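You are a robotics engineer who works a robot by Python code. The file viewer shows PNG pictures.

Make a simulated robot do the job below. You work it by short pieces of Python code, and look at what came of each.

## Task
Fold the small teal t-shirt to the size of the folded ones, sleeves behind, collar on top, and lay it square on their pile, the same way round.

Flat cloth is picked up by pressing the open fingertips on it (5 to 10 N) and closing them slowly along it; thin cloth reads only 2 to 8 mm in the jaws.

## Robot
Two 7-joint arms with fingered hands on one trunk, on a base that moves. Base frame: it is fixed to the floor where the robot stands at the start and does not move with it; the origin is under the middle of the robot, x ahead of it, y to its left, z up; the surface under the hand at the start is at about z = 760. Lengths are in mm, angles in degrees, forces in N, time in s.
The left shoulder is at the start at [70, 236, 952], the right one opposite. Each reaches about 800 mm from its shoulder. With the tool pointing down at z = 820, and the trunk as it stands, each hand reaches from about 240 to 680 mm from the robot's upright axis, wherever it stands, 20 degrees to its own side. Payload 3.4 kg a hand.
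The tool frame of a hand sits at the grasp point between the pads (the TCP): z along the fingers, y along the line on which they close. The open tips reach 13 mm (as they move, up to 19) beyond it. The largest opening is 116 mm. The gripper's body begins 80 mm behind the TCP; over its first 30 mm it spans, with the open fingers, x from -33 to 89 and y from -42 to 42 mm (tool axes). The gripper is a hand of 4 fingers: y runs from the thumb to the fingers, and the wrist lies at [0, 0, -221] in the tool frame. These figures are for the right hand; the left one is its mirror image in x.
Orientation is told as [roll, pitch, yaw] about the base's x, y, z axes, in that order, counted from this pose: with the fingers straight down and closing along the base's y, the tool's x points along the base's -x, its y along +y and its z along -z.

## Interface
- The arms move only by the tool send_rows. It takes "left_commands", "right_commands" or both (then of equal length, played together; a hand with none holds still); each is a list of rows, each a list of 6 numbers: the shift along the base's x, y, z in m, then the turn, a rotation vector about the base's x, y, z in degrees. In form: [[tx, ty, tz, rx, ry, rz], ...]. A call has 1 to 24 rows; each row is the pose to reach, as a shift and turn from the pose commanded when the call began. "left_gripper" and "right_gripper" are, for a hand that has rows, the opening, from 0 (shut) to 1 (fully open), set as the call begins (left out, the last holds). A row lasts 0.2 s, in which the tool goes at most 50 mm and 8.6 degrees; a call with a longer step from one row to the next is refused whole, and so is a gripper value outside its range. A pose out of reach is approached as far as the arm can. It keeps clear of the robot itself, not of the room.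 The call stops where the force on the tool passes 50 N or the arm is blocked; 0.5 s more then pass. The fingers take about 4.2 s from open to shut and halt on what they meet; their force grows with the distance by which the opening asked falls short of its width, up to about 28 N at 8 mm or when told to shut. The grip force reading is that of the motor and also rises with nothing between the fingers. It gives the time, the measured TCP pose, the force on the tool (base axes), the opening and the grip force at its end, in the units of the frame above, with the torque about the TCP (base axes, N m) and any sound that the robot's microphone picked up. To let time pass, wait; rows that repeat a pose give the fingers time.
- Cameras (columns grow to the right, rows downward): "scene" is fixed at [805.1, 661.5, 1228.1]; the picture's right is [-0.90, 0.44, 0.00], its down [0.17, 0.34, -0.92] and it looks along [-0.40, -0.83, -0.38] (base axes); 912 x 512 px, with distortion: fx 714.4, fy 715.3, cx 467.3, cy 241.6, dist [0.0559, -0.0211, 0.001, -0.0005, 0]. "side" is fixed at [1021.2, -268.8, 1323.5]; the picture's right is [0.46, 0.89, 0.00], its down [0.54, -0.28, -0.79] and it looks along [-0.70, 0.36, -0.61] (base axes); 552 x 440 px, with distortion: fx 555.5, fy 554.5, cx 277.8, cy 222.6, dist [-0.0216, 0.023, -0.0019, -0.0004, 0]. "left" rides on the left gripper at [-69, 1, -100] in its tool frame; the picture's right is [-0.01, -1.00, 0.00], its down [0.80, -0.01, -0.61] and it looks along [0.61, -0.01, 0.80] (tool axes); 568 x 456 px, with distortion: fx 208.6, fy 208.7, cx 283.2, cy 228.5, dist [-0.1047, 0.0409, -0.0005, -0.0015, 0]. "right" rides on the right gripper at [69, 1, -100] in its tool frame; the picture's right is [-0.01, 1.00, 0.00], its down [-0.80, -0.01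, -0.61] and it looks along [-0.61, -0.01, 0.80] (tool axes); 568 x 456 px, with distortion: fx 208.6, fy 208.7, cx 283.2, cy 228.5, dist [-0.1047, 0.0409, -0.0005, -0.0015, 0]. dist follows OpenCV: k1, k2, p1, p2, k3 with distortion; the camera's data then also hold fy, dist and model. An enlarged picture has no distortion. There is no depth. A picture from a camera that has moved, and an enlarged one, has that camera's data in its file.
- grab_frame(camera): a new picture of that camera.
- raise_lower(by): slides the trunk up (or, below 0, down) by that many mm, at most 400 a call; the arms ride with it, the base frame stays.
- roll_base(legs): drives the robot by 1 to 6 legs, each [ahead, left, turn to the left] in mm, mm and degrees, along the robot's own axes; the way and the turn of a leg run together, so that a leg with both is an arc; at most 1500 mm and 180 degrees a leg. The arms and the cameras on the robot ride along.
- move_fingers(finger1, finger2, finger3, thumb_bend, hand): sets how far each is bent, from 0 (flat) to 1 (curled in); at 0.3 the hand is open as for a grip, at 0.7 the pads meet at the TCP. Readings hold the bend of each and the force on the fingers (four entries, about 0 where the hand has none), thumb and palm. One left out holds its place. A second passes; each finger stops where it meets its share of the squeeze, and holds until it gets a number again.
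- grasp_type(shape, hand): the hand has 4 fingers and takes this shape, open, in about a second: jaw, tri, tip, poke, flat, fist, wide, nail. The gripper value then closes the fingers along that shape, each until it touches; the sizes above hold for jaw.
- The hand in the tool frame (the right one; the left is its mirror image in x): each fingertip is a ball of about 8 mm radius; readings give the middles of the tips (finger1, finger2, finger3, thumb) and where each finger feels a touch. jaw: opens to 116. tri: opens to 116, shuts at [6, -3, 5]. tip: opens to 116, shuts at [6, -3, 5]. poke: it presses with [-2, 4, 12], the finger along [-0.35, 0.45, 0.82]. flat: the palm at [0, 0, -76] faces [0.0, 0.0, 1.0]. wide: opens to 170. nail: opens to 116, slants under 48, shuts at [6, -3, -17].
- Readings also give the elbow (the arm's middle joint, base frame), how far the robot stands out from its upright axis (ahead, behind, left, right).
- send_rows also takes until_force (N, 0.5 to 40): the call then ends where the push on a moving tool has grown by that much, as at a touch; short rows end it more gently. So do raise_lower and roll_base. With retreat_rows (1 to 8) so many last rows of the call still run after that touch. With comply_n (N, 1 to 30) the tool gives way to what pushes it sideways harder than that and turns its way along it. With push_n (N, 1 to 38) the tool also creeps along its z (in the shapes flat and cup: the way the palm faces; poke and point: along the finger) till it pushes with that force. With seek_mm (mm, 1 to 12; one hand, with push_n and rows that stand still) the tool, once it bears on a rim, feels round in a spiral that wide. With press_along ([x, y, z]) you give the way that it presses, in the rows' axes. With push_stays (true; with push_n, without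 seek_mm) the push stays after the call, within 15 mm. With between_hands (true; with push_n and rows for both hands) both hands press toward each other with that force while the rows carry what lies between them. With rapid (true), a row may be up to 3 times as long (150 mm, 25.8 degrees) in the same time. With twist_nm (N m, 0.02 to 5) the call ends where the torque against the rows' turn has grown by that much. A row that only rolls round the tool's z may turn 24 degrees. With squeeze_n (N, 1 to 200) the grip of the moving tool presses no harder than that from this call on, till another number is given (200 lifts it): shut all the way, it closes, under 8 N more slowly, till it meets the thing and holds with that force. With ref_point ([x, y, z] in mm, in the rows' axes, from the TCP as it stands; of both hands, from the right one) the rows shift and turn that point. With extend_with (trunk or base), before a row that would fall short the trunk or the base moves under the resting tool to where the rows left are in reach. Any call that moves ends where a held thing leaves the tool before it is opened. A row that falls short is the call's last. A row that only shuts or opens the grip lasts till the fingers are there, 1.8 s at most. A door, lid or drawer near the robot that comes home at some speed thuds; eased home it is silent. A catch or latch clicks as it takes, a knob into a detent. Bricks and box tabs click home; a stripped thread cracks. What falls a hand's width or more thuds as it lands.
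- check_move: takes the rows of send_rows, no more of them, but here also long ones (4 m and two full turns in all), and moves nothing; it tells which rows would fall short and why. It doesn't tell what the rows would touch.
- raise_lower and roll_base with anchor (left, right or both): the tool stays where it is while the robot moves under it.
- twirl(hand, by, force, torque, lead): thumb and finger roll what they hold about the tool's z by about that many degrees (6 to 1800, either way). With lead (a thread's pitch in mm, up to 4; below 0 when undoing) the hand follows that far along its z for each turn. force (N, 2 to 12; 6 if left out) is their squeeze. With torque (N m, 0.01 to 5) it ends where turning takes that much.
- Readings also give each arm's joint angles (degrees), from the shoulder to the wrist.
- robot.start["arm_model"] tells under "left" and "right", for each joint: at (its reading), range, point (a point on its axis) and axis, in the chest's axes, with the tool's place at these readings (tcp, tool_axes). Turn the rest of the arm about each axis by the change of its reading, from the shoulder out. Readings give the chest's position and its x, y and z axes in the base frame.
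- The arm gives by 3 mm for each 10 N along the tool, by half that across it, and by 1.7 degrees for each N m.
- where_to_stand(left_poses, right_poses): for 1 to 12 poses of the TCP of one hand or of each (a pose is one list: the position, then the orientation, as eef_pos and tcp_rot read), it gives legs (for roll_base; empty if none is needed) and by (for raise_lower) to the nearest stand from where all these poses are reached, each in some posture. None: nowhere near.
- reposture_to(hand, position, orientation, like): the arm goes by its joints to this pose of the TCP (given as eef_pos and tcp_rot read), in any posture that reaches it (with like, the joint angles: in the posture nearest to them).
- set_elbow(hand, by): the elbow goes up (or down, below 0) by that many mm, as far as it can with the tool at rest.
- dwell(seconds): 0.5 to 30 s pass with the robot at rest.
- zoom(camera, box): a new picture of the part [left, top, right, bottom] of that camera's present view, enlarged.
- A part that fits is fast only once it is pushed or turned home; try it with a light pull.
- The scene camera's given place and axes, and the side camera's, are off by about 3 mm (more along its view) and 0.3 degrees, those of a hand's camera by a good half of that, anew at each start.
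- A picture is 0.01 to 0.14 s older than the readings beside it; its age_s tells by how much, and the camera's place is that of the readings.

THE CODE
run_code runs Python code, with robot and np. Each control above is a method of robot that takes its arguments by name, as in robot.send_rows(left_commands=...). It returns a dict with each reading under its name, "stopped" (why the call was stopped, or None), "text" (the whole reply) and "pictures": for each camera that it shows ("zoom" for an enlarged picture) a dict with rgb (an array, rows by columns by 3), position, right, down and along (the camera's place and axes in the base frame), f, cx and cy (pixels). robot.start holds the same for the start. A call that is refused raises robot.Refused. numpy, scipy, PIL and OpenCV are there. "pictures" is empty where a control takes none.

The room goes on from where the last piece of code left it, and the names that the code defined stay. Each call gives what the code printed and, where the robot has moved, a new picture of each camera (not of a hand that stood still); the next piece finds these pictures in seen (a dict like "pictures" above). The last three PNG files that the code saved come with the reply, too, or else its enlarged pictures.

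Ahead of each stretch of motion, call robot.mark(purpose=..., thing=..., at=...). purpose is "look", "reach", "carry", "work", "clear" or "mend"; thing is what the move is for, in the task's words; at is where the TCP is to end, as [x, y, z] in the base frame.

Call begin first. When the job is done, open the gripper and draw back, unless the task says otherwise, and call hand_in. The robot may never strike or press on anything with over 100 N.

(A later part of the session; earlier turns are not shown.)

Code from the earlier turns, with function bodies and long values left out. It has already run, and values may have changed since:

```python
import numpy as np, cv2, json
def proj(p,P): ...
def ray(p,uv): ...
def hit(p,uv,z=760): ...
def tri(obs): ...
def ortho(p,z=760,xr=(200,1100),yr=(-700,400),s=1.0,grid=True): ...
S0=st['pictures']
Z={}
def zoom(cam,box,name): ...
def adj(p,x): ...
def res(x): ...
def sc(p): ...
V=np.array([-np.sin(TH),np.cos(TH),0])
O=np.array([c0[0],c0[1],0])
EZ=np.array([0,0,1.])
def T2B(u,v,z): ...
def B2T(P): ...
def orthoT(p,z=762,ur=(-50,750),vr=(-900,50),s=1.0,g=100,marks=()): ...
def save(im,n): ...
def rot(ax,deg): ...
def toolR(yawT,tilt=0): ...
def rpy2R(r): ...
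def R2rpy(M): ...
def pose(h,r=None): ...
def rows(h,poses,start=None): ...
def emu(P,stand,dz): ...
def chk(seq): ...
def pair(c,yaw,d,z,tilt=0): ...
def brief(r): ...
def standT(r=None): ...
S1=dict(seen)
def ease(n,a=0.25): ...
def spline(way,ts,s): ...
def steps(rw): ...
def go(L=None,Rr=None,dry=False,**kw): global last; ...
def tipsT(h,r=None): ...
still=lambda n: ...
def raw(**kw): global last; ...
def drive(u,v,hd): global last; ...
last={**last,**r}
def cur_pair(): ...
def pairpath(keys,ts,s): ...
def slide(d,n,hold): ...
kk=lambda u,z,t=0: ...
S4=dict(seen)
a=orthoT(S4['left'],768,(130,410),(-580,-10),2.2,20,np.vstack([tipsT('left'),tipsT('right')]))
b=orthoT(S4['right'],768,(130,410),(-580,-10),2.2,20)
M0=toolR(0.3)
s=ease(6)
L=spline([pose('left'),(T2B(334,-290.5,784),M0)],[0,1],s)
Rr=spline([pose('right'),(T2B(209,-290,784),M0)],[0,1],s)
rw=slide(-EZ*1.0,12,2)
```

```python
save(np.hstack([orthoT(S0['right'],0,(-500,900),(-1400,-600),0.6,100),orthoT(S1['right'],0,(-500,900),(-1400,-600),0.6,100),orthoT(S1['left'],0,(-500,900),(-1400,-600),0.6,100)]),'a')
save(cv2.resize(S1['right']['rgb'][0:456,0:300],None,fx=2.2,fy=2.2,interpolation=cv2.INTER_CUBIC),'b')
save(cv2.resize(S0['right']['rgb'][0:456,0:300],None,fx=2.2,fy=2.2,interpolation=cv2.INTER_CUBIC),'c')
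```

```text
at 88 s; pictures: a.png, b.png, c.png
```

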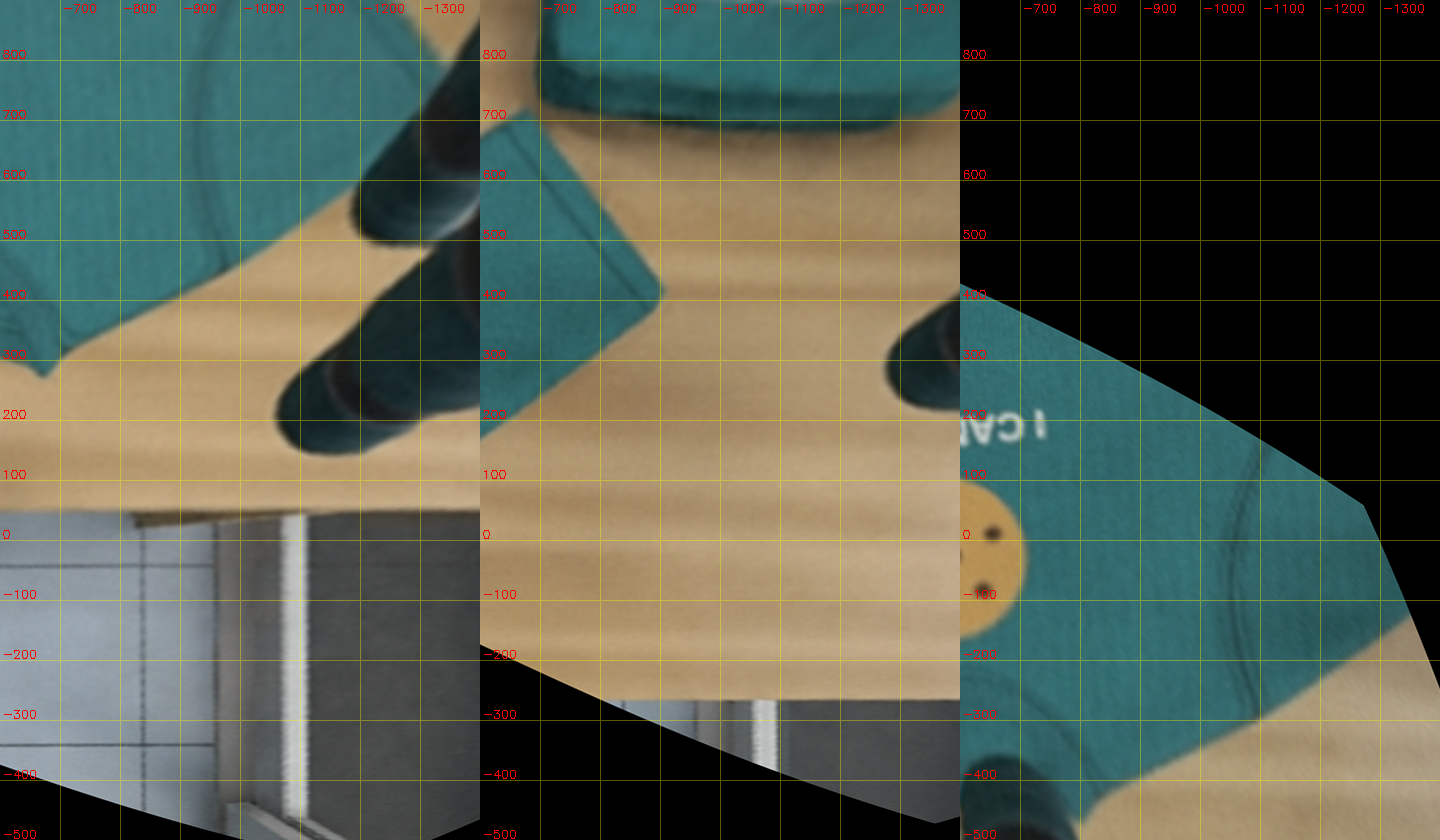

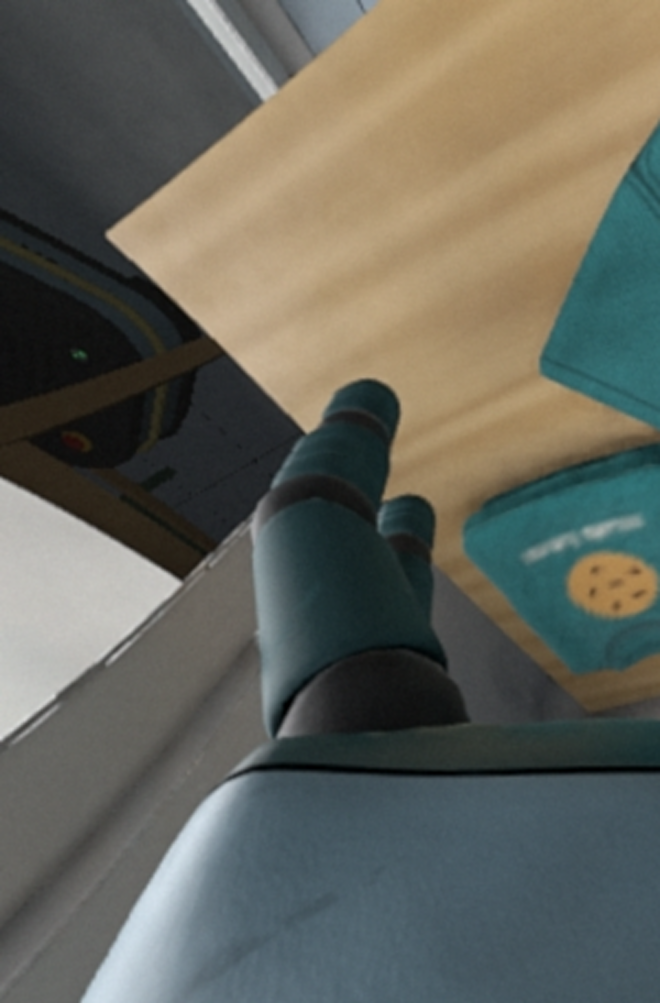

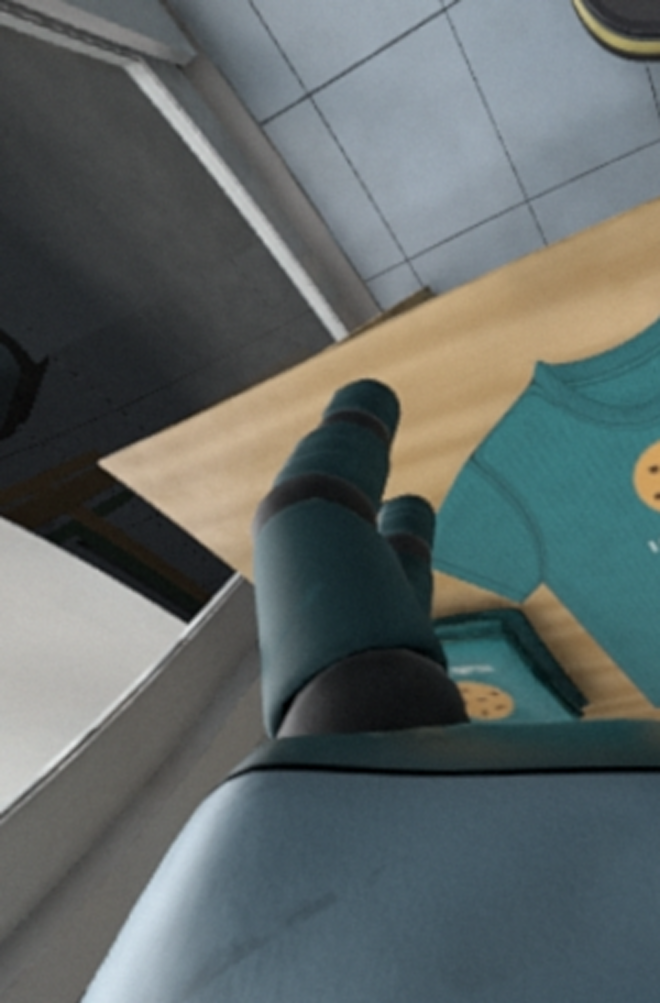

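```python
k0=cur_pair();print(k0);D=k0[3]
liftkeys=[k0,[k0[0]+2,k0[1],3,D,900,0],[k0[0]+8,k0[1]-3,14,D,1000,0],[300,-310,60,D,1066,0],[320,-325,92,D,1075,-3]]
L,Rr=pairpath(liftkeys,[0,.26,.48,.79,1],ease(24,.15))
print(go(L,Rr,dry=True))
Bn=standT();C=(-85,-380,-25)
P=lambda k:pair(k[:2],k[2],k[3],k[4],k[5])
seq=[(*P(k),Bn,0) for k in liftkeys[1:]]+[(*P(k),C,0) for k in [[450,-640,80,D,1072,-20],[560,-680,89,D,1042,-36],[500,-680,89,D,990,-33],[400,-680,89,D,905,-25],[315,-680,89,D,838,-16],[295,-680,89,D,842,-15],[280,-680,89,D,900,-10],[200,-560,89,D,1000,0]]]
o=chk(seq)
```

```text
[ 271.2 -290.4   -0.2  124.2  776.8   -0.1]
max steps [(np.float64(24.9), np.float64(8.5)), (np.float64(25.0), np.float64(8.5))]
['every row is in reach', 'left fingertips at the last pose, as now bent (base frame): [[647.0, 64.0, 1068.0], [663.0, 30.0, 1068.0], [681.0, 37.0, 1069.0], [665.0, 71.0, 1070.0]]', 'right fingertips at the last pose, as now bent (base frame): [[703.0, -88.0, 1068.0], [696.0, -50.0, 1070.0], [714.0, -43.0, 1072.0], [720.0, -80.0, 1070.0]]']
True
every row is in reach
left fingertips at the last pose, as now bent (base frame): [[519.0, -37.0, 993.0], [546.0, -63.0, 993.0], [561.0, -49.0, 993.0], [534.0, -24.0, 994.0]]
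right fingertips at the last pose, as now bent (base frame): [[628.0, -158.0, 994.0], [607.0, -125.0, 996.0], [621.0, -112.0, 997.0], [641.0, -144.0, 995.0]]
at 93 s; pictures: scene, side
```

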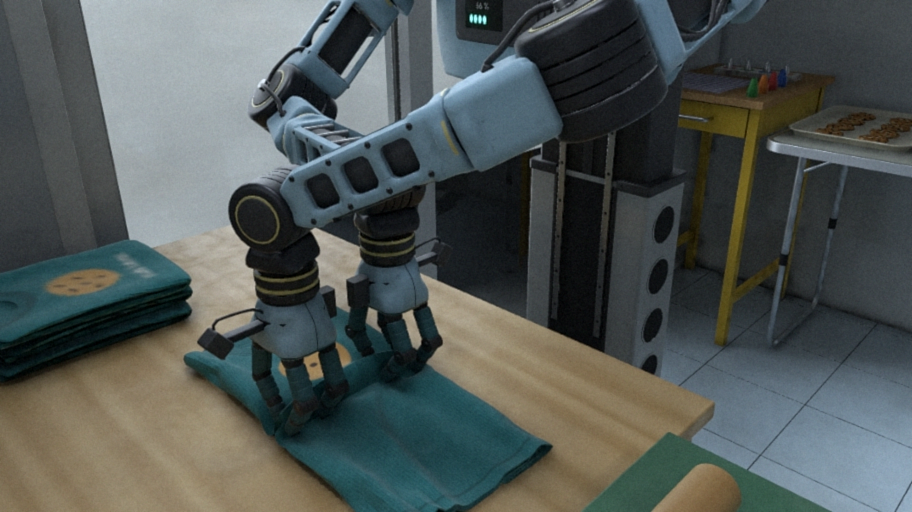

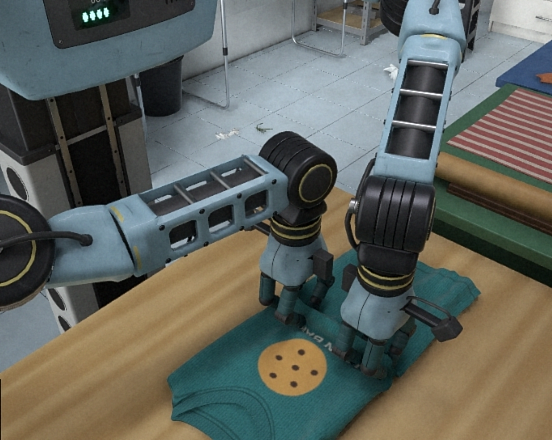

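```python
robot.mark(purpose='work',thing='small teal t-shirt: fold in half',at=[float(v) for v in T2B(218,-300,1015)])
L,Rr=pairpath([k0,[k0[0]+2,k0[1],2,D,900,0],[k0[0]+6,k0[1]-2,8,D,1015,0]],[0,.52,1],ease(14,.2))
if go(L,Rr,dry=True):
    go(L,Rr)
    zoom('scene',[140,130,560,480],'a')
```

```text
max steps [(np.float64(21.4), np.float64(1.3)), (np.float64(21.5), np.float64(1.3))]
['every row is in reach', 'left fingertips at the last pose, as now bent (base frame): [[704.0, 60.0, 1008.0], [671.0, 41.0, 1008.0], [680.0, 23.0, 1008.0], [712.0, 43.0, 1009.0]]', 'right fingertips at the last pose, as now bent (base frame): [[558.0, -12.0, 1009.0], [596.0, -1.0, 1011.0], [604.0, -18.0, 1012.0], [568.0, -28.0, 1010.0]]']
max steps [(np.float64(21.4), np.float64(1.3)), (np.float64(21.5), np.float64(1.3))]
t 96.7 stopped None base [256.3, -161.5, 20.2] chest [260.6, -157.1, 1207.5]
left T [ 339.4 -283.5 1012.1] rot [0.0, -0.1, 28.2] F [-0.3, -0.5, -0.5] w 5.7 g 28.1 
    tips [[-18.6, 12.9, 4.2], [18.3, 12.3, 4.3], [18.3, -7.8, 3.7], [-17.9, -5.9, 2.4]] ff [0.0, 0.1, 0.0, 0.0, 0.0, 0.1] 
    q [99.7, 20.5, -97.1, 89.1, -81.1, 86.4, -14.2]
right T [ 216.1 -301.1 1011.4] rot [-0.5, 0.1, 28.1] F [0.0, -0.4, -0.3] w 7.7 g 28.1 
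    tips [[19.9, 18.2, 2.7], [-19.1, 11.1, 1.2], [-18.7, -7.5, 0.3], [18.7, 0.0, 2.4]] ff [0.0, 0.0, 0.1, 0.1, 0.1, 0.0] 
    q [67.5, 10.4, -66.0, 109.5, -106.2, 115.4, 172.8]
at 97 s; pictures: scene, right, left, side, a.png
```

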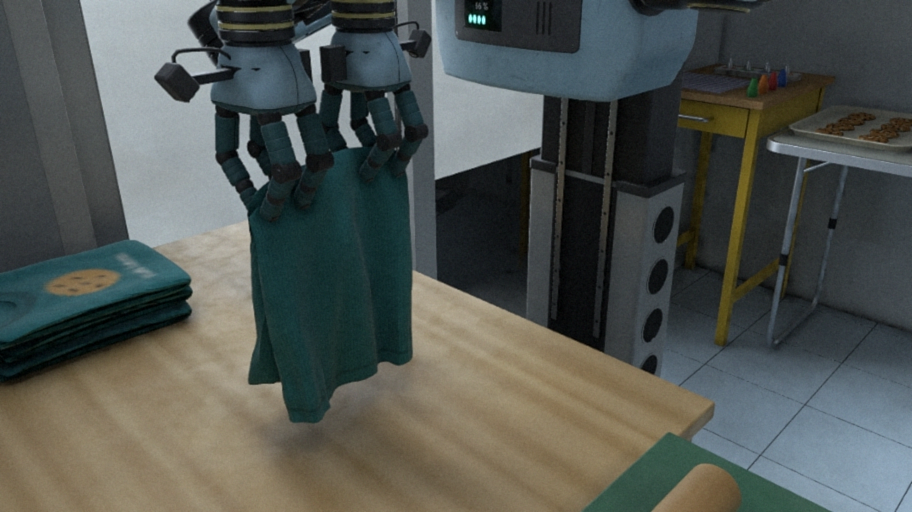

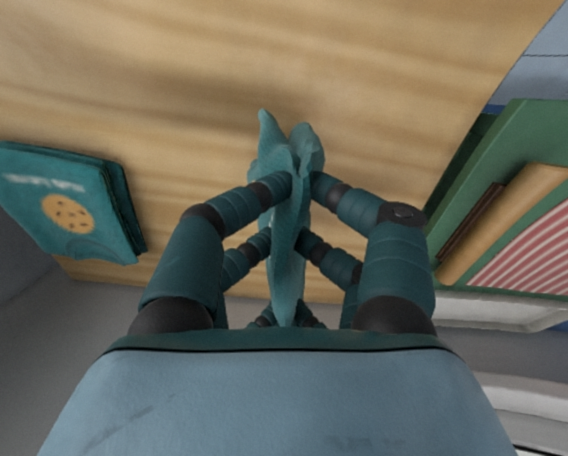

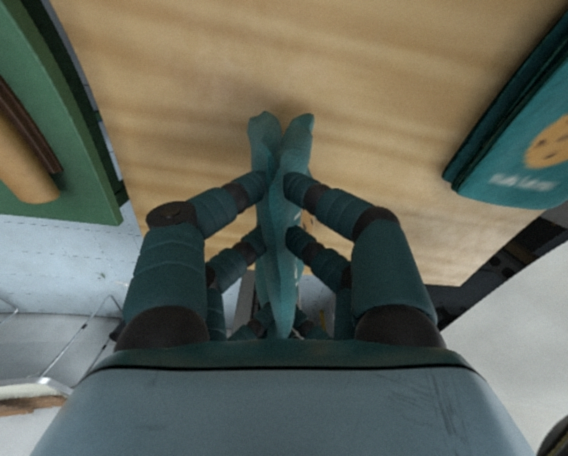

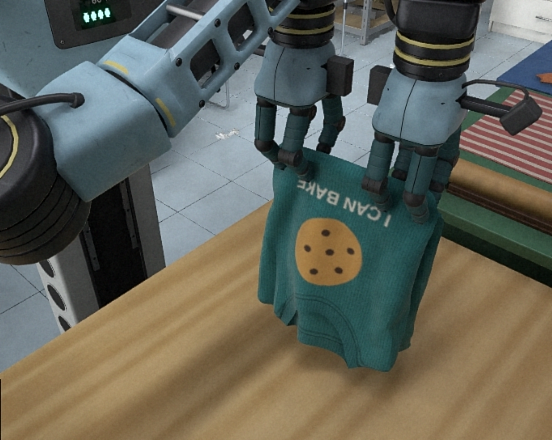

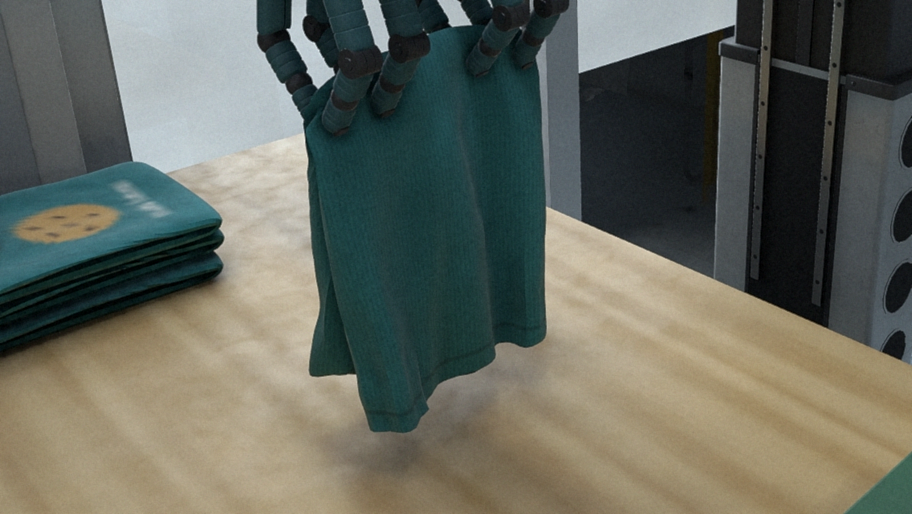

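```python
robot.mark(purpose='carry',thing='small teal t-shirt onto the pile',at=[float(v) for v in T2B(314,-742,838)])
k0=cur_pair();print(k0)
L,Rr=pairpath([k0,[305,-305,50,D,1058,-1],[330,-320,94,D,1078,-4]],[0,.5,1],ease(16,.25))
if go(L,Rr,dry=True):
    r=go(L,Rr); print(last['stands out'],B2T(last['right_elbow']))
    # where the right elbow will be after the drive
    Bn=standT(); e=B2T(last['right_elbow'])[:2]-np.array(Bn[:2]); e2=rot(EZ,C[2]-Bn[2])[:2,:2]@e+np.array(C[:2]); print('elbow after',e2)
    if r['stopped'] is None and e2[1]>-850: drive(*C); print(last['stands out'],B2T(last['right_elbow']))
```

```text
[ 277.8 -292.3    8.1  124.6 1011.8   -0. ]
max steps [(np.float64(9.7), np.float64(7.4)), (np.float64(14.5), np.float64(7.4))]
['every row is in reach', 'left fingertips at the last pose, as now bent (base frame): [[652.0, 71.0, 1073.0], [669.0, 36.0, 1073.0], [687.0, 45.0, 1075.0], [670.0, 77.0, 1076.0]]', 'right fingertips at the last pose, as now bent (base frame): [[714.0, -80.0, 1074.0], [705.0, -42.0, 1077.0], [722.0, -34.0, 1079.0], [731.0, -72.0, 1075.0]]']
max steps [(np.float64(9.7), np.float64(7.4)), (np.float64(14.5), np.float64(7.4))]
t 101.6 stopped None base [256.3, -161.5, 20.2] chest [260.8, -157.6, 1208.6]
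left T [ 325.4 -258.5 1078.2] rot [-3.7, 0.2, 114.2] F [0.3, -0.4, -0.3] w 5.9 g 27.4 
    tips [[-18.6, 12.9, 4.2], [18.3, 12.3, 4.3], [19.8, -6.6, 2.9], [-16.3, -6.3, 3.2]] ff [0.0, 0.0, 0.1, 0.0, 0.0, 0.0] 
    q [111.0, 26.8, -98.5, 97.3, -74.9, 87.6, 73.1]
right T [ 334.8 -383.  1078.3] rot [-4.0, -0.3, 114.0] F [-0.3, 0.5, -0.5] w 7.2 g 28.0 
    tips [[19.1, 17.9, 3.7], [-19.1, 11.1, 1.2], [-18.7, -7.5, 0.3], [21.3, -0.3, 2.4]] ff [0.0, 0.0, 0.1, 0.0, 0.1, 0.0] 
    q [94.4, 26.8, -79.2, 95.8, -88.4, 100.3, 65.4]
[520.0, 260.0, 400.0, 400.0] [ 186.3 -653.1 1234. ]
elbow after [  71.3 -819.1]
t 104.2 stopped None base [327.4, -199.7, -4.1] chest [330.0, -195.9, 1208.6]
left T [ 360.7 -514.5 1078.2] rot [-4.1, 0.2, 89.9] F [-0.3, -0.6, -0.5] w 6.0 g 28.2 
    tips [[-18.6, 12.9, 4.2], [18.3, 12.3, 4.3], [19.8, -6.6, 2.9], [-17.9, -6.7, 2.8]] ff [0.1, 0.0, 0.0, 0.0, 0.0, 0.0] 
    q [111.1, 26.8, -98.5, 97.6, -75.2, 87.5, 73.4]
right T [ 318.  -631.  1078.3] rot [-4.0, -0.3, 89.8] F [0.2, 0.6, -0.1] w 7.2 g 28.0 
    tips [[19.1, 17.9, 3.7], [-19.1, 11.1, 1.2], [-18.7, -7.5, 0.3], [20.2, -0.4, 3.1]] ff [0.1, 0.1, 0.1, 0.1, 0.0, 0.0] 
    q [94.4, 26.8, -79.3, 95.8, -88.5, 100.2, 65.3]
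(np.float64(-87.03390933214943), np.float64(-381.1922114223159), np.float64(-24.374709213658058))
[520.0, 260.0, 400.0, 400.0] [  71.6 -816.4 1234. ]
at 104 s; pictures: scene, right, left, side
```

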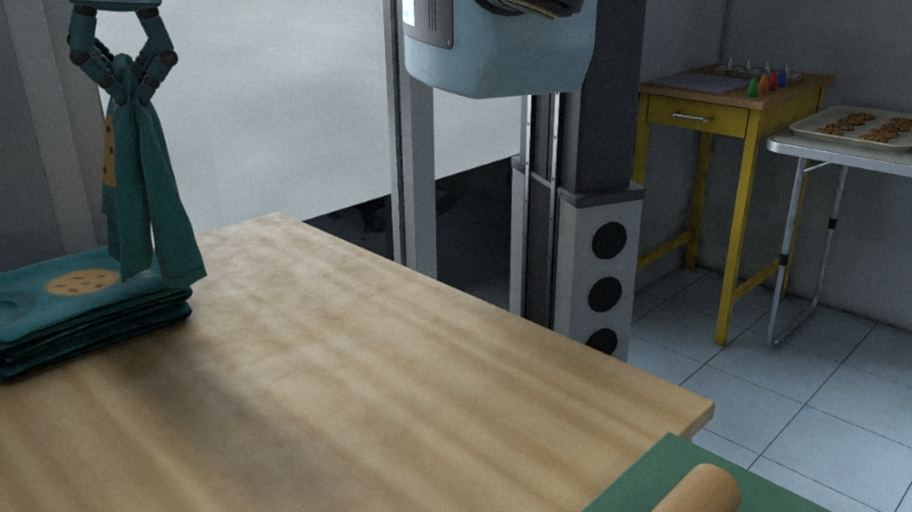

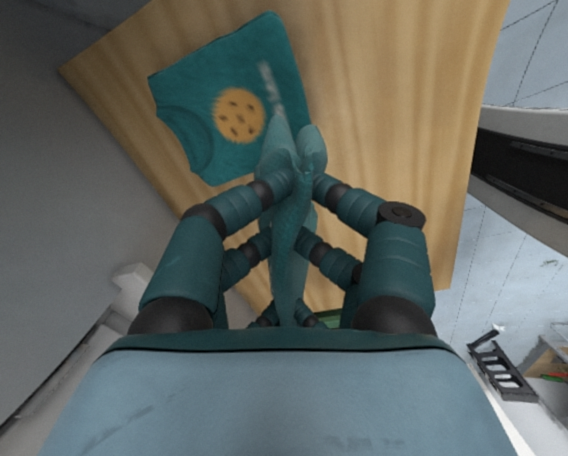

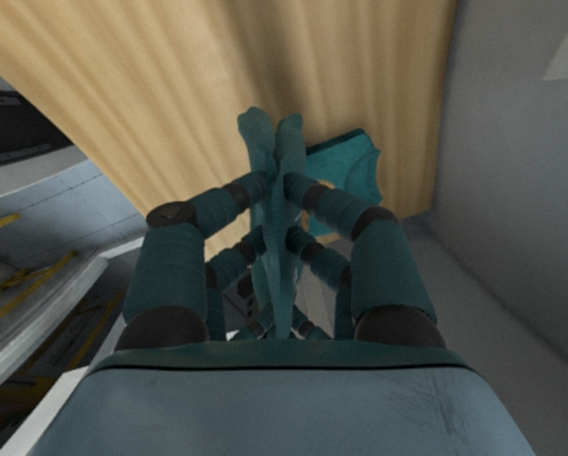

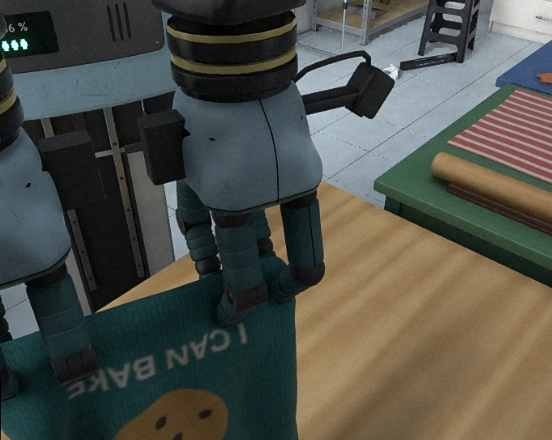

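```python
S5=dict(seen)
p=zoom('right',[110,0,360,200],'pile2')
save(np.hstack([orthoT(p,812,(250,570),(-810,-550),2.5,20),orthoT(Z['pile1'],812,(250,570),(-810,-550),2.5,20)]),'a')
zoom('scene',[0,30,400,380],'b')
```

```text
at 110 s; pictures: pile2.png, a.png, b.png
```

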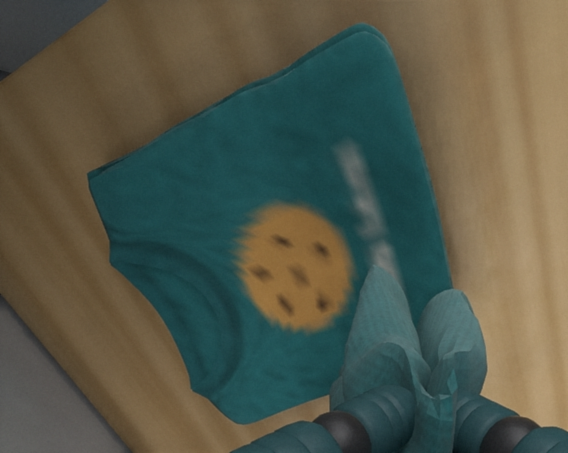

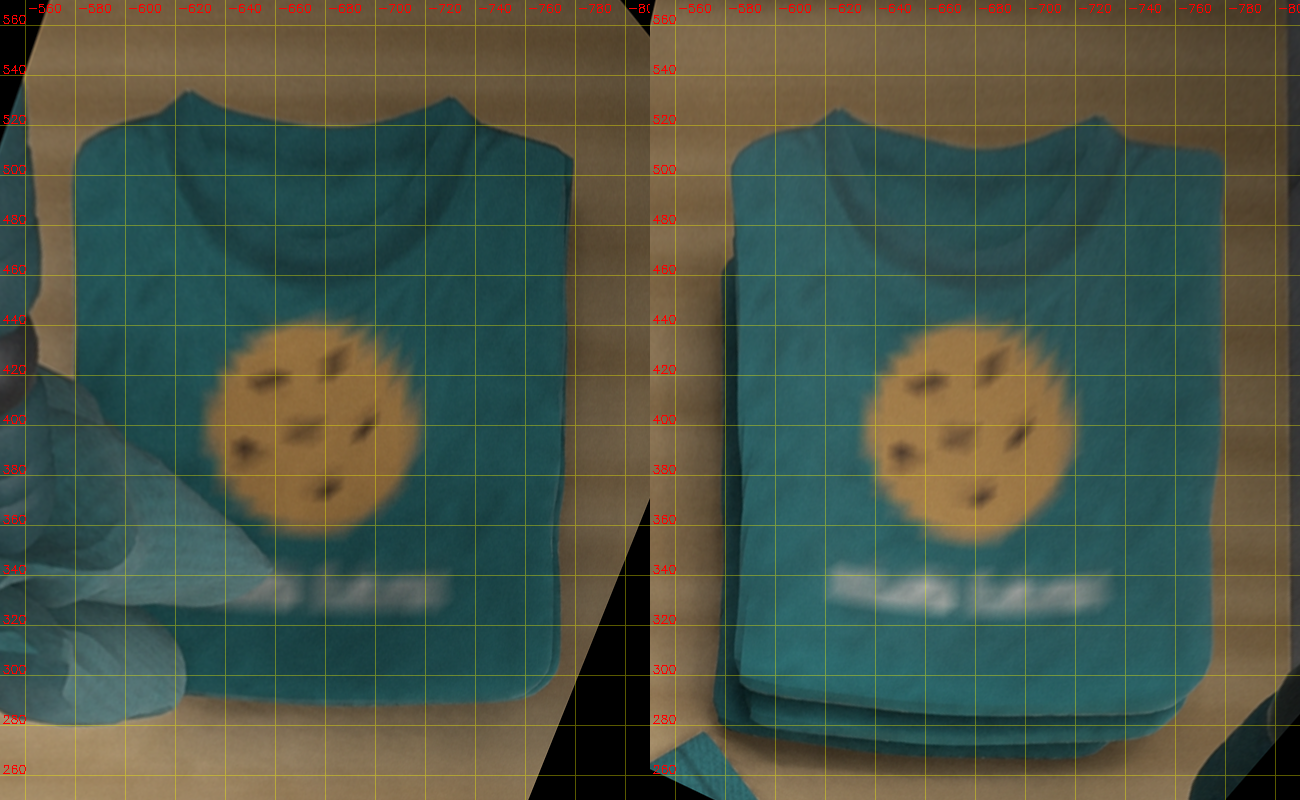

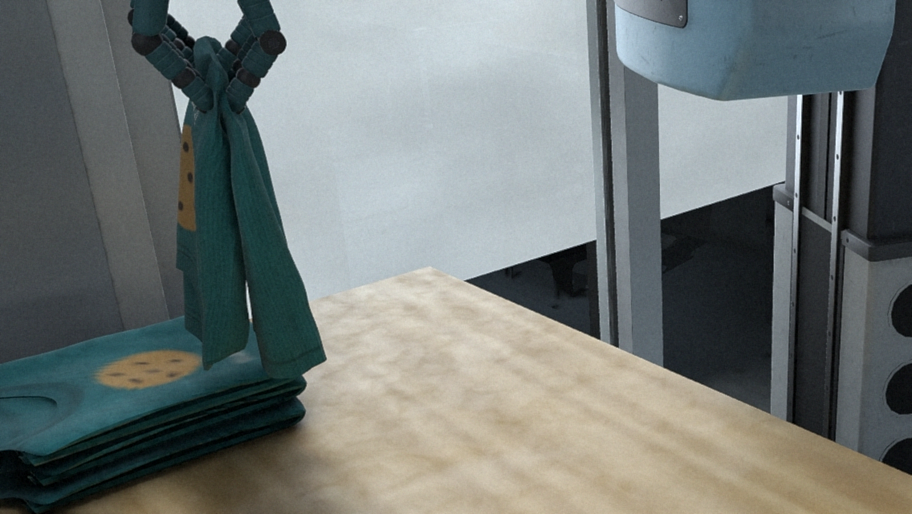

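```python
def hitv(p,uv,v):
    d=ray(p,uv);t=(v-(p['position']-O)@V)/(d@V);return B2T(p['position']+d*t)
print(hitv(sc(Z['b']),(280,378),-485),hitv(sc(Z['b']),(207,367),-500),hitv(sc(Z['b']),(325,360),-485))
k0=cur_pair();print(k0)
YP=89.3;VP=-678.5
L,Rr=pairpath([k0,[470,-652,83,D,1070,-22],[572,VP-1.5,YP,D,1044,-37]],[0,.56,1],ease(16,.35))
if go(L,Rr,dry=True):
    go(L,Rr);print(last['stands out'],B2T(last['right_elbow']))
```

```text
[ 361.5 -485.   860. ] [ 407.4 -500.   880.4] [ 323.9 -485.   862.5]
[ 339.4 -572.8   69.9  124.1 1078.2   -4.1]
max steps [(np.float64(23.6), np.float64(3.8)), (np.float64(28.0), np.float64(3.8))]
['every row is in reach', 'left fingertips at the last pose, as now bent (base frame): [[1014.0, -178.0, 1033.0], [1028.0, -214.0, 1034.0], [1042.0, -209.0, 1046.0], [1028.0, -174.0, 1045.0]]', 'right fingertips at the last pose, as now bent (base frame): [[1064.0, -333.0, 1031.0], [1056.0, -295.0, 1037.0], [1069.0, -290.0, 1049.0], [1078.0, -329.0, 1042.0]]']
max steps [(np.float64(23.6), np.float64(3.8)), (np.float64(28.0), np.float64(3.8))]
t 118.0 stopped None base [327.4, -199.7, -4.1] chest [331.5, -196.7, 1208.6]
left T [ 572.4 -618.4 1044.3] rot [-36.8, 0.1, 109.6] F [-0.7, -1.1, 0.3] w 5.7 g 27.8 
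    tips [[-19.2, 12.0, 4.3], [19.3, 10.5, 4.1], [18.5, -7.9, 4.1], [-17.9, -6.7, 2.8]] ff [0.0, 0.0, 0.1, 0.0, 0.0, 0.0] 
    q [101.1, -3.5, -111.8, 44.5, -102.2, 71.0, 76.6]
right T [ 572.6 -743.2 1043.2] rot [-37.0, 0.0, 109.4] F [-0.5, 0.7, -0.7] w 6.0 g 27.6 
    tips [[19.1, 17.9, 3.7], [-18.8, 10.3, 0.7], [-19.0, -9.1, 1.1], [21.4, -0.1, 3.1]] ff [0.0, 0.0, 0.0, 0.1, 0.0, 0.1] 
    q [87.9, 5.4, -78.8, 34.7, -104.1, 57.4, 6.1]
[780.0, 260.0, 290.0, 300.0] [ 130.3 -732.6 1204. ]
at 118 s; pictures: scene, right, left, side
```

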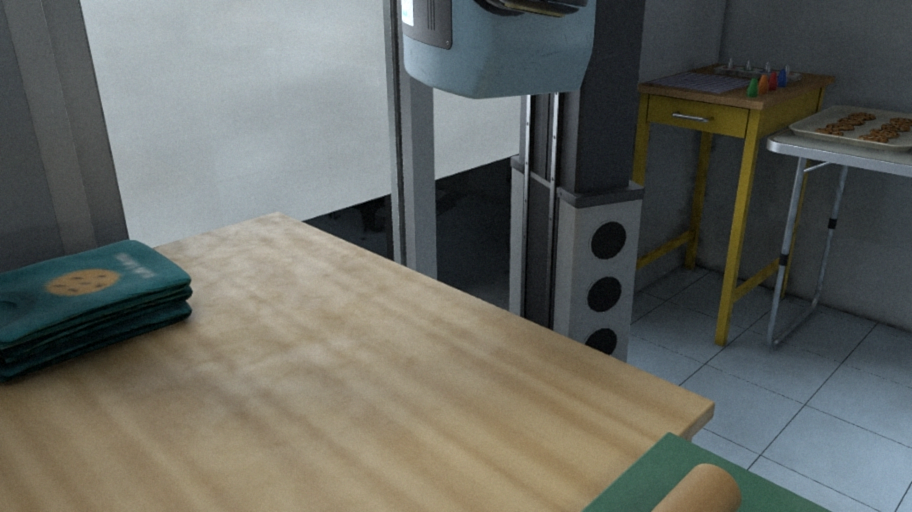

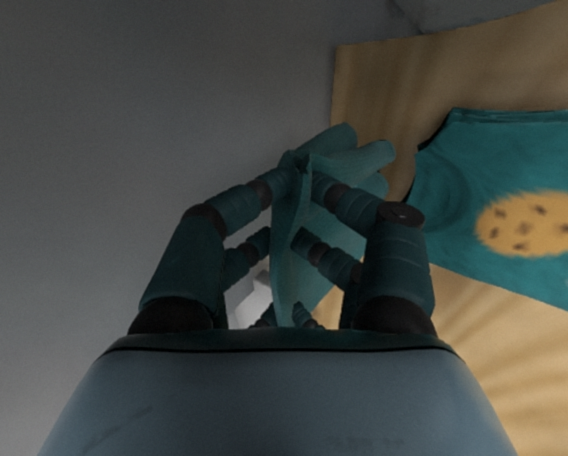

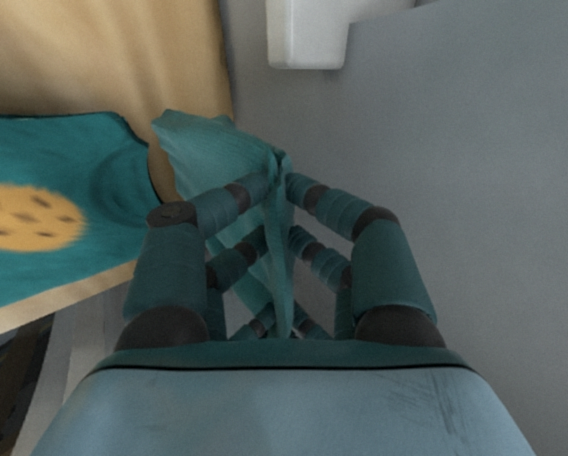

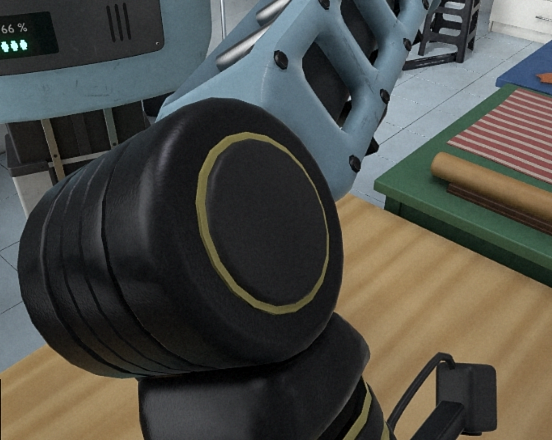

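```python
k0=cur_pair();print(k0)
kk=lambda u,z,t:[u,VP-u*0.0122+5,YP,D,z,t]
L,Rr=pairpath([k0,kk(550,1010,-37),kk(430,918,-35),kk(326,840,-32)],[0,.125,.59,1],ease(22,.18))
if go(L,Rr,dry=True):
    go(L,Rr);print(last['stands out'],B2T(last['right_elbow']))
    zoom('scene',[0,170,320,390],'a')
```

```text
[ 572.5 -680.8   90.1  124.8 1043.8  -36.8]
max steps [(np.float64(18.4), np.float64(0.7)), (np.float64(18.4), np.float64(0.9))]
['every row is in reach', 'left fingertips at the last pose, as now bent (base frame): [[783.0, -260.0, 830.0], [796.0, -296.0, 830.0], [811.0, -291.0, 841.0], [797.0, -256.0, 840.0]]', 'right fingertips at the last pose, as now bent (base frame): [[830.0, -415.0, 829.0], [823.0, -378.0, 835.0], [838.0, -372.0, 845.0], [845.0, -412.0, 838.0]]']
max steps [(np.float64(18.4), np.float64(0.7)), (np.float64(18.4), np.float64(0.9))]
t 123.1 stopped None base [327.5, -199.7, -4.1] chest [329.0, -197.0, 1208.8]
left T [ 326.7 -614.5  842.1] rot [-32.7, -0.1, 109.4] F [1.9, -0.2, 6.6] w 5.9 g 28.0 
    tips [[-19.2, 12.0, 4.3], [19.3, 10.5, 4.1], [18.5, -7.9, 4.1], [-17.9, -6.7, 2.8]] ff [0.0, 0.1, 0.1, 0.0, 0.0, 0.0] 
    q [89.1, -9.8, -122.6, 81.5, -116.6, 74.8, 126.7]
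right T [ 324.1 -739.   842.8] rot [-32.5, 0.1, 110.1] F [2.7, 1.3, 5.7] w 6.1 g 28.1 
    tips [[19.1, 17.9, 3.7], [-18.8, 10.3, 0.7], [-19.0, -9.1, 1.1], [21.4, -0.1, 3.1]] ff [0.9, 0.1, 0.1, 0.0, 0.1, 0.1] 
    q [64.5, 53.1, -92.3, 107.7, -136.1, 48.2, 45.9]
[560.0, 260.0, 300.0, 500.0] [ -51.1 -874.5 1127. ]
at 124 s; pictures: scene, right, left, side, a.png
```

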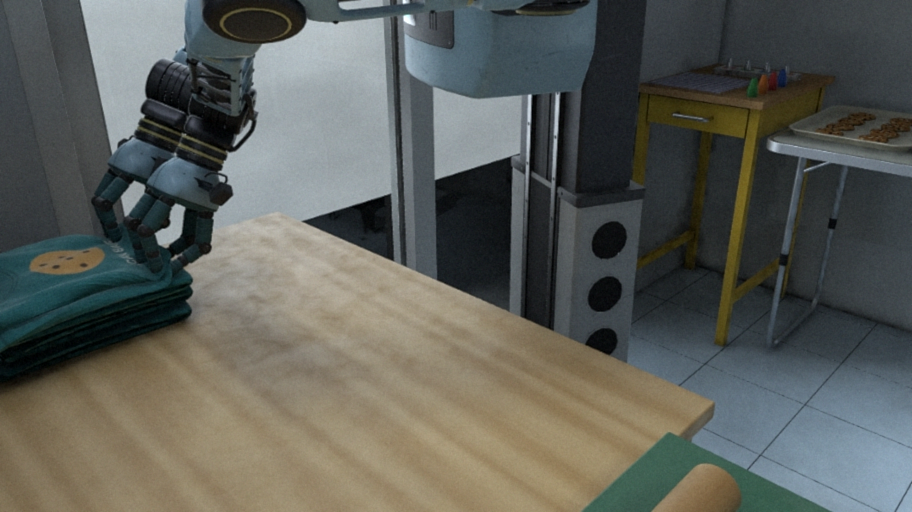

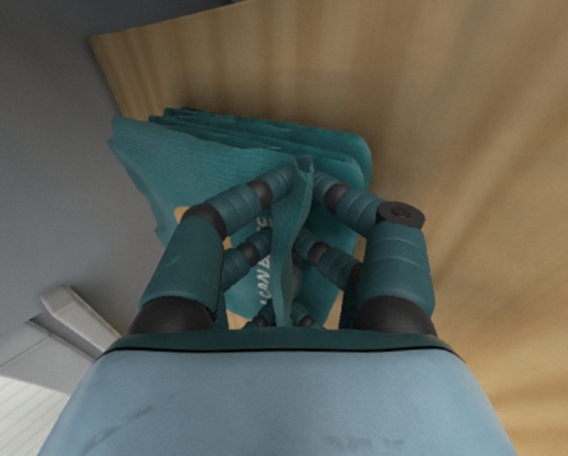

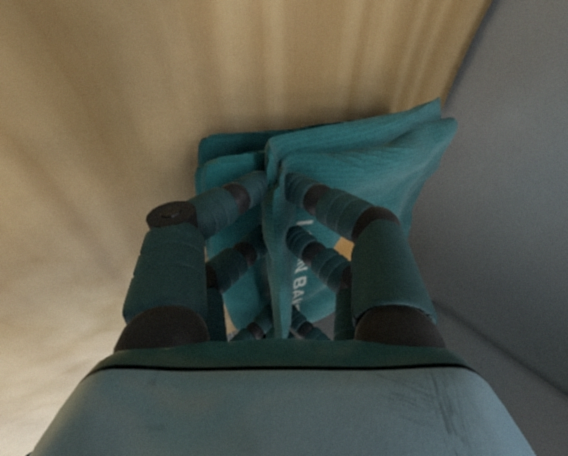

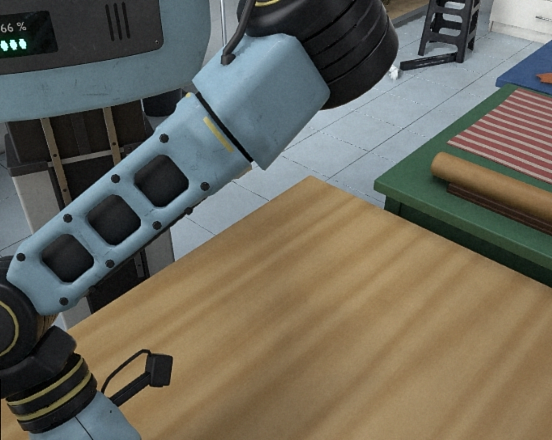

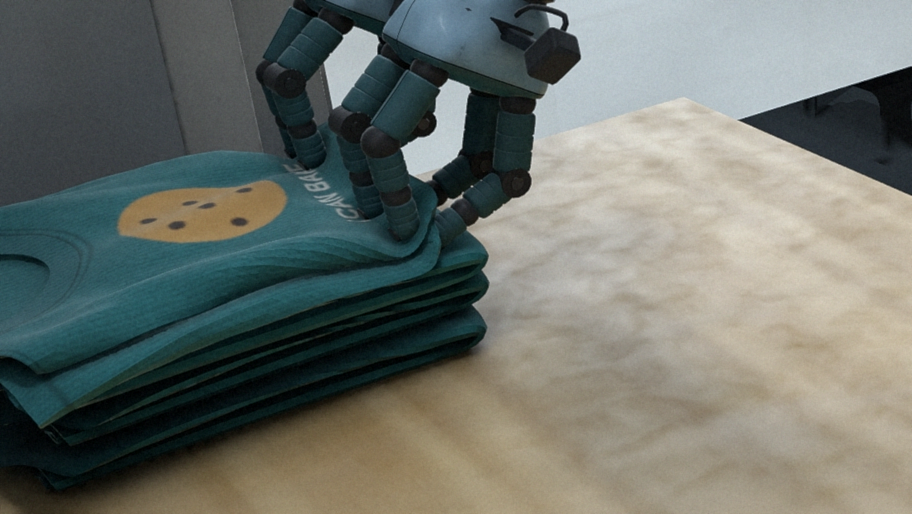

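```python
S6=dict(seen)
pz=robot.zoom(camera='scene',box=[0,210,240,400])['pictures']['zoom']
save(np.vstack([Z['z1']['rgb'],pz['rgb']]),'a')
pl=robot.zoom(camera='left',box=[180,70,480,340])['pictures']['zoom'];pr=robot.zoom(camera='right',box=[90,70,390,340])['pictures']['zoom']
save(np.hstack([pl['rgb'],pr['rgb']]),'b')
save(np.hstack([orthoT(pl,825,(250,570),(-810,-550),2,20),orthoT(pr,825,(250,570),(-810,-550),2,20),orthoT(sc(pz),835,(250,570),(-810,-550),2,20)]),'c')
```

```text
at 129 s; pictures: a.png, b.png, c.png
```

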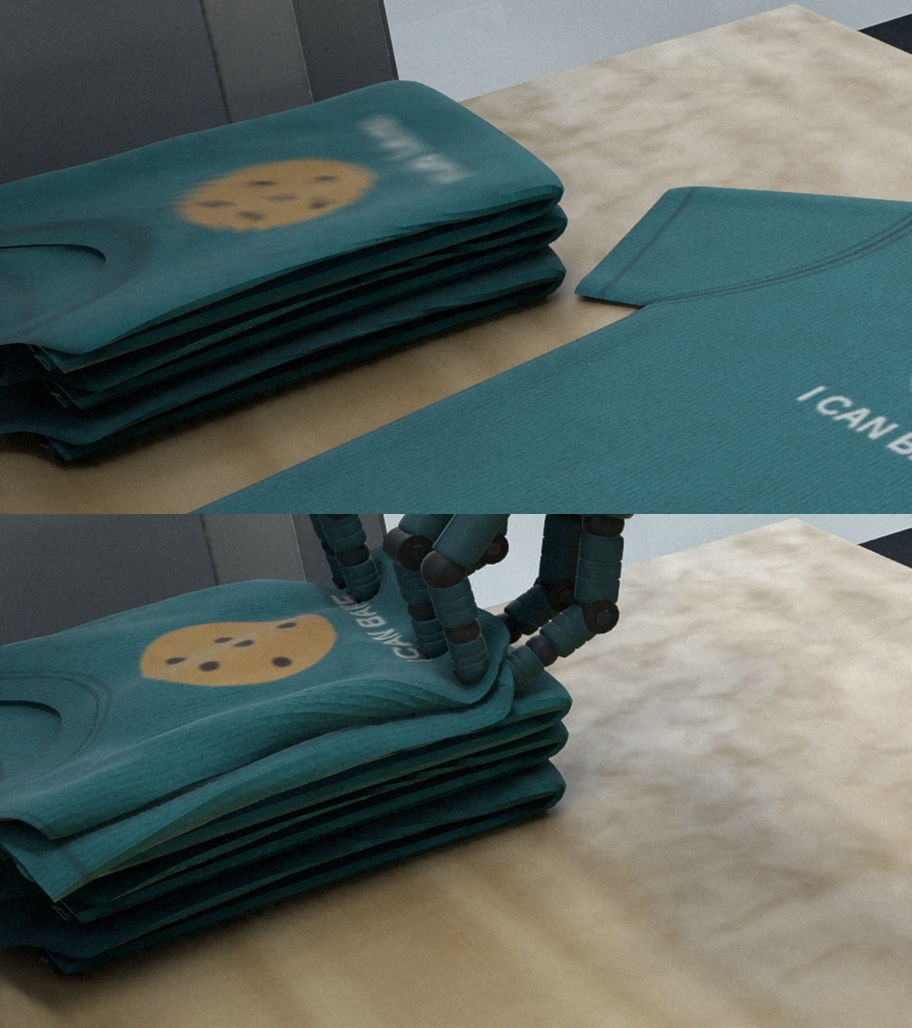

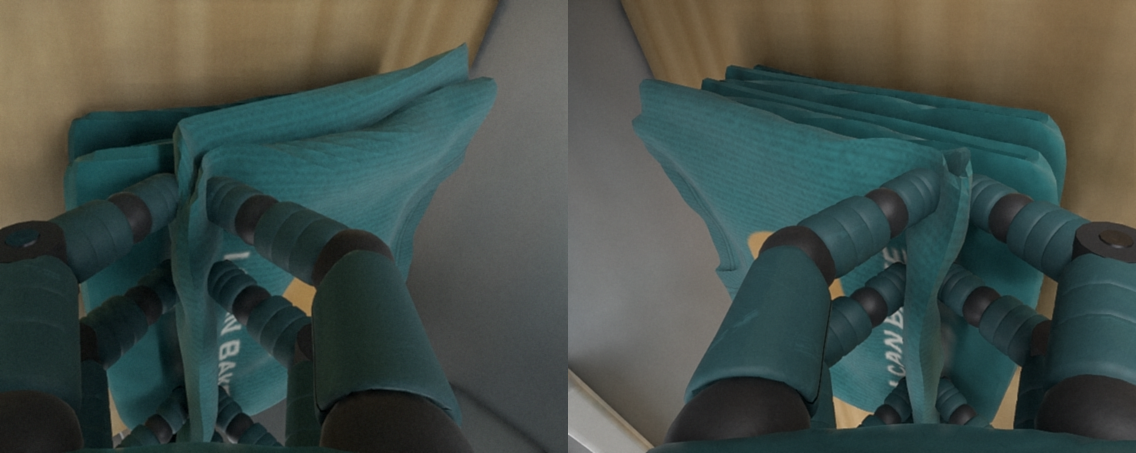

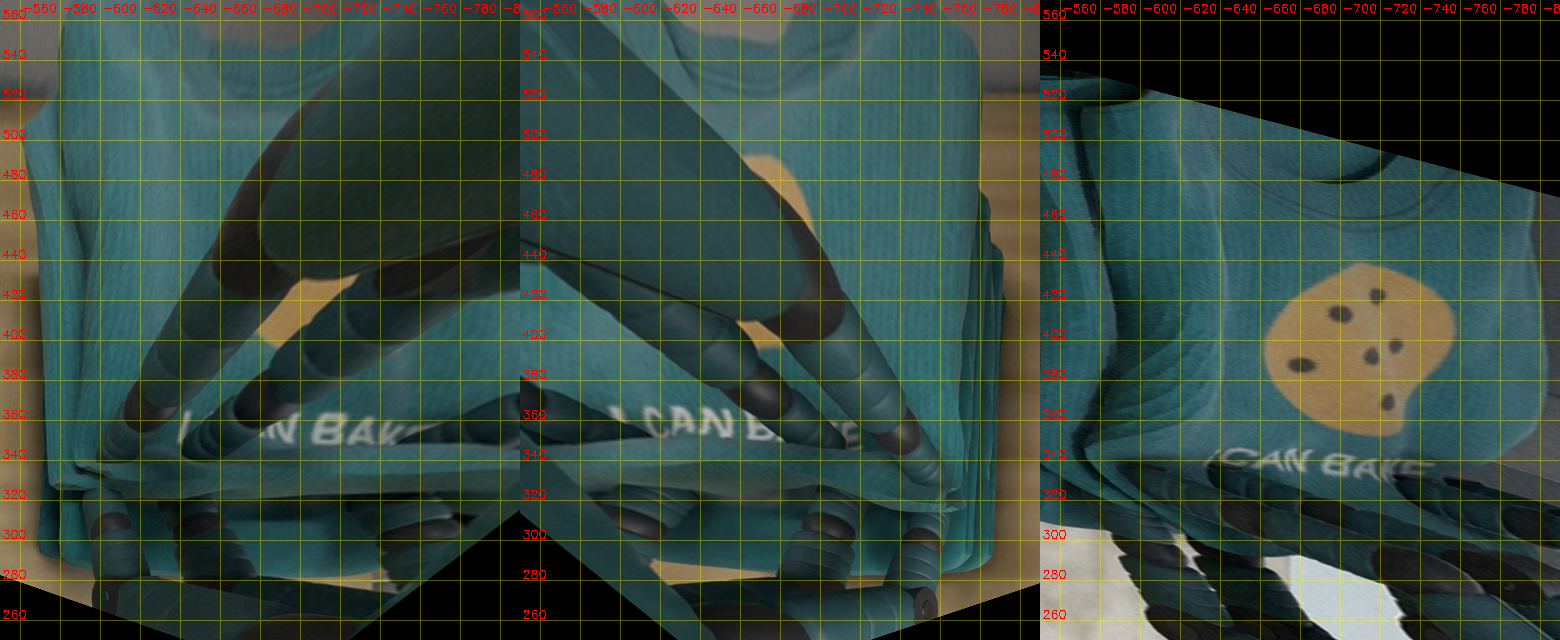

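```python
k0=cur_pair();print(k0)
kk=lambda u,z,t,dv=0:[u,k0[1]-0.5+dv,YP,D,z,t]
L,Rr=pairpath([k0,kk(323,848,-31),kk(314,848,-29)],[0,.45,1],ease(4,.3))
go(L,Rr)
k0=cur_pair();print(k0,B2T(last['right_elbow']))
robot.mark(purpose='clear',thing='small teal t-shirt on the pile',at=[float(v) for v in T2B(300,-735,935)])
L,Rr=pairpath([k0,kk(301,848,-26),kk(292,866,-22),kk(296,900,-12),kk(305,940,0,3)],[0,6,9,12,16],np.arange(1,17))
if go(L,Rr,dry=True):
    go(L,Rr,left_gripper=0.5,right_gripper=0.5);print(last['stands out'],B2T(last['right_elbow']))
    zoom('scene',[0,190,240,390],'a')
```

```text
[ 325.4 -676.8   88.8  124.5  842.5  -32.7]
max steps [(np.float64(5.4), np.float64(1.3)), (np.float64(5.4), np.float64(1.3))]
t 134.4 stopped None base [327.4, -199.7, -4.1] chest [329.7, -197.6, 1209.7]
left T [ 313.9 -615.2  846.5] rot [-28.5, -0.1, 109.7] F [0.6, 0.1, 2.0] w 5.7 g 28.7 
    tips [[-19.2, 12.0, 4.3], [19.3, 10.5, 4.1], [18.5, -7.9, 4.1], [-17.9, -6.7, 2.8]] ff [0.0, 0.0, 0.0, 0.0, 0.1, 0.1] 
    q [90.1, -9.0, -121.1, 82.6, -112.5, 73.7, 125.3]
right T [ 312.9 -739.5  845.7] rot [-28.5, -0.3, 109.1] F [0.9, 0.1, 1.2] w 6.0 g 28.2 
    tips [[19.1, 17.9, 3.7], [-18.8, 10.3, 0.7], [-19.0, -9.1, 1.1], [21.4, -0.1, 3.1]] ff [0.0, 0.1, 0.1, 0.1, 0.0, 0.0] 
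    q [65.9, 53.4, -92.2, 108.6, -131.3, 52.2, 44.5]
[ 313.4 -677.4   89.5  124.2  846.1  -28.5] [ -50.6 -875.8 1133. ]
max steps [(np.float64(12.4), np.float64(3.7)), (np.float64(12.4), np.float64(3.7))]
['every row is in reach', 'left fingertips at the last pose, as now bent (base frame): [[760.0, -267.0, 935.0], [773.0, -303.0, 935.0], [791.0, -296.0, 935.0], [777.0, -262.0, 936.0]]', 'right fingertips at the last pose, as now bent (base frame): [[807.0, -421.0, 937.0], [801.0, -383.0, 939.0], [819.0, -376.0, 939.0], [824.0, -417.0, 937.0]]']
max steps [(np.float64(12.4), np.float64(3.7)), (np.float64(12.4), np.float64(3.7))]
t 139.1 stopped None base [327.4, -199.7, -4.1] chest [330.3, -197.3, 1208.8]
left T [ 306.2 -613.1  940. ] rot [0.0, 0.1, 109.6] F [0.1, 0.0, -0.3] w 57.3 g 0.0 
    tips [[-18.4, 36.8, 4.7], [18.9, 36.9, 5.2], [19.2, -36.1, 5.2], [-18.9, -37.3, 5.8]] ff [0.0, 0.0, 0.0, 0.0, 0.0, 0.1] 
    q [92.9, 4.6, -101.6, 80.0, -85.3, 79.1, 98.5]
right T [ 304.4 -736.3  939.8] rot [0.0, -0.1, 109.7] F [-0.2, 0.1, 0.1] w 58.0 g 0.1 
    tips [[18.8, 37.4, 4.9], [-18.5, 36.6, 5.3], [-19.2, -37.3, 3.6], [18.0, -37.3, 4.0]] ff [0.0, 0.0, 0.0, 0.0, 0.0, 0.1] 
    q [82.3, 39.9, -87.8, 93.0, -96.2, 87.4, 29.3]
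[580.0, 260.0, 300.0, 460.0] [  21.3 -854.4 1179. ]
at 139 s; pictures: scene, right, left, side, a.png
```

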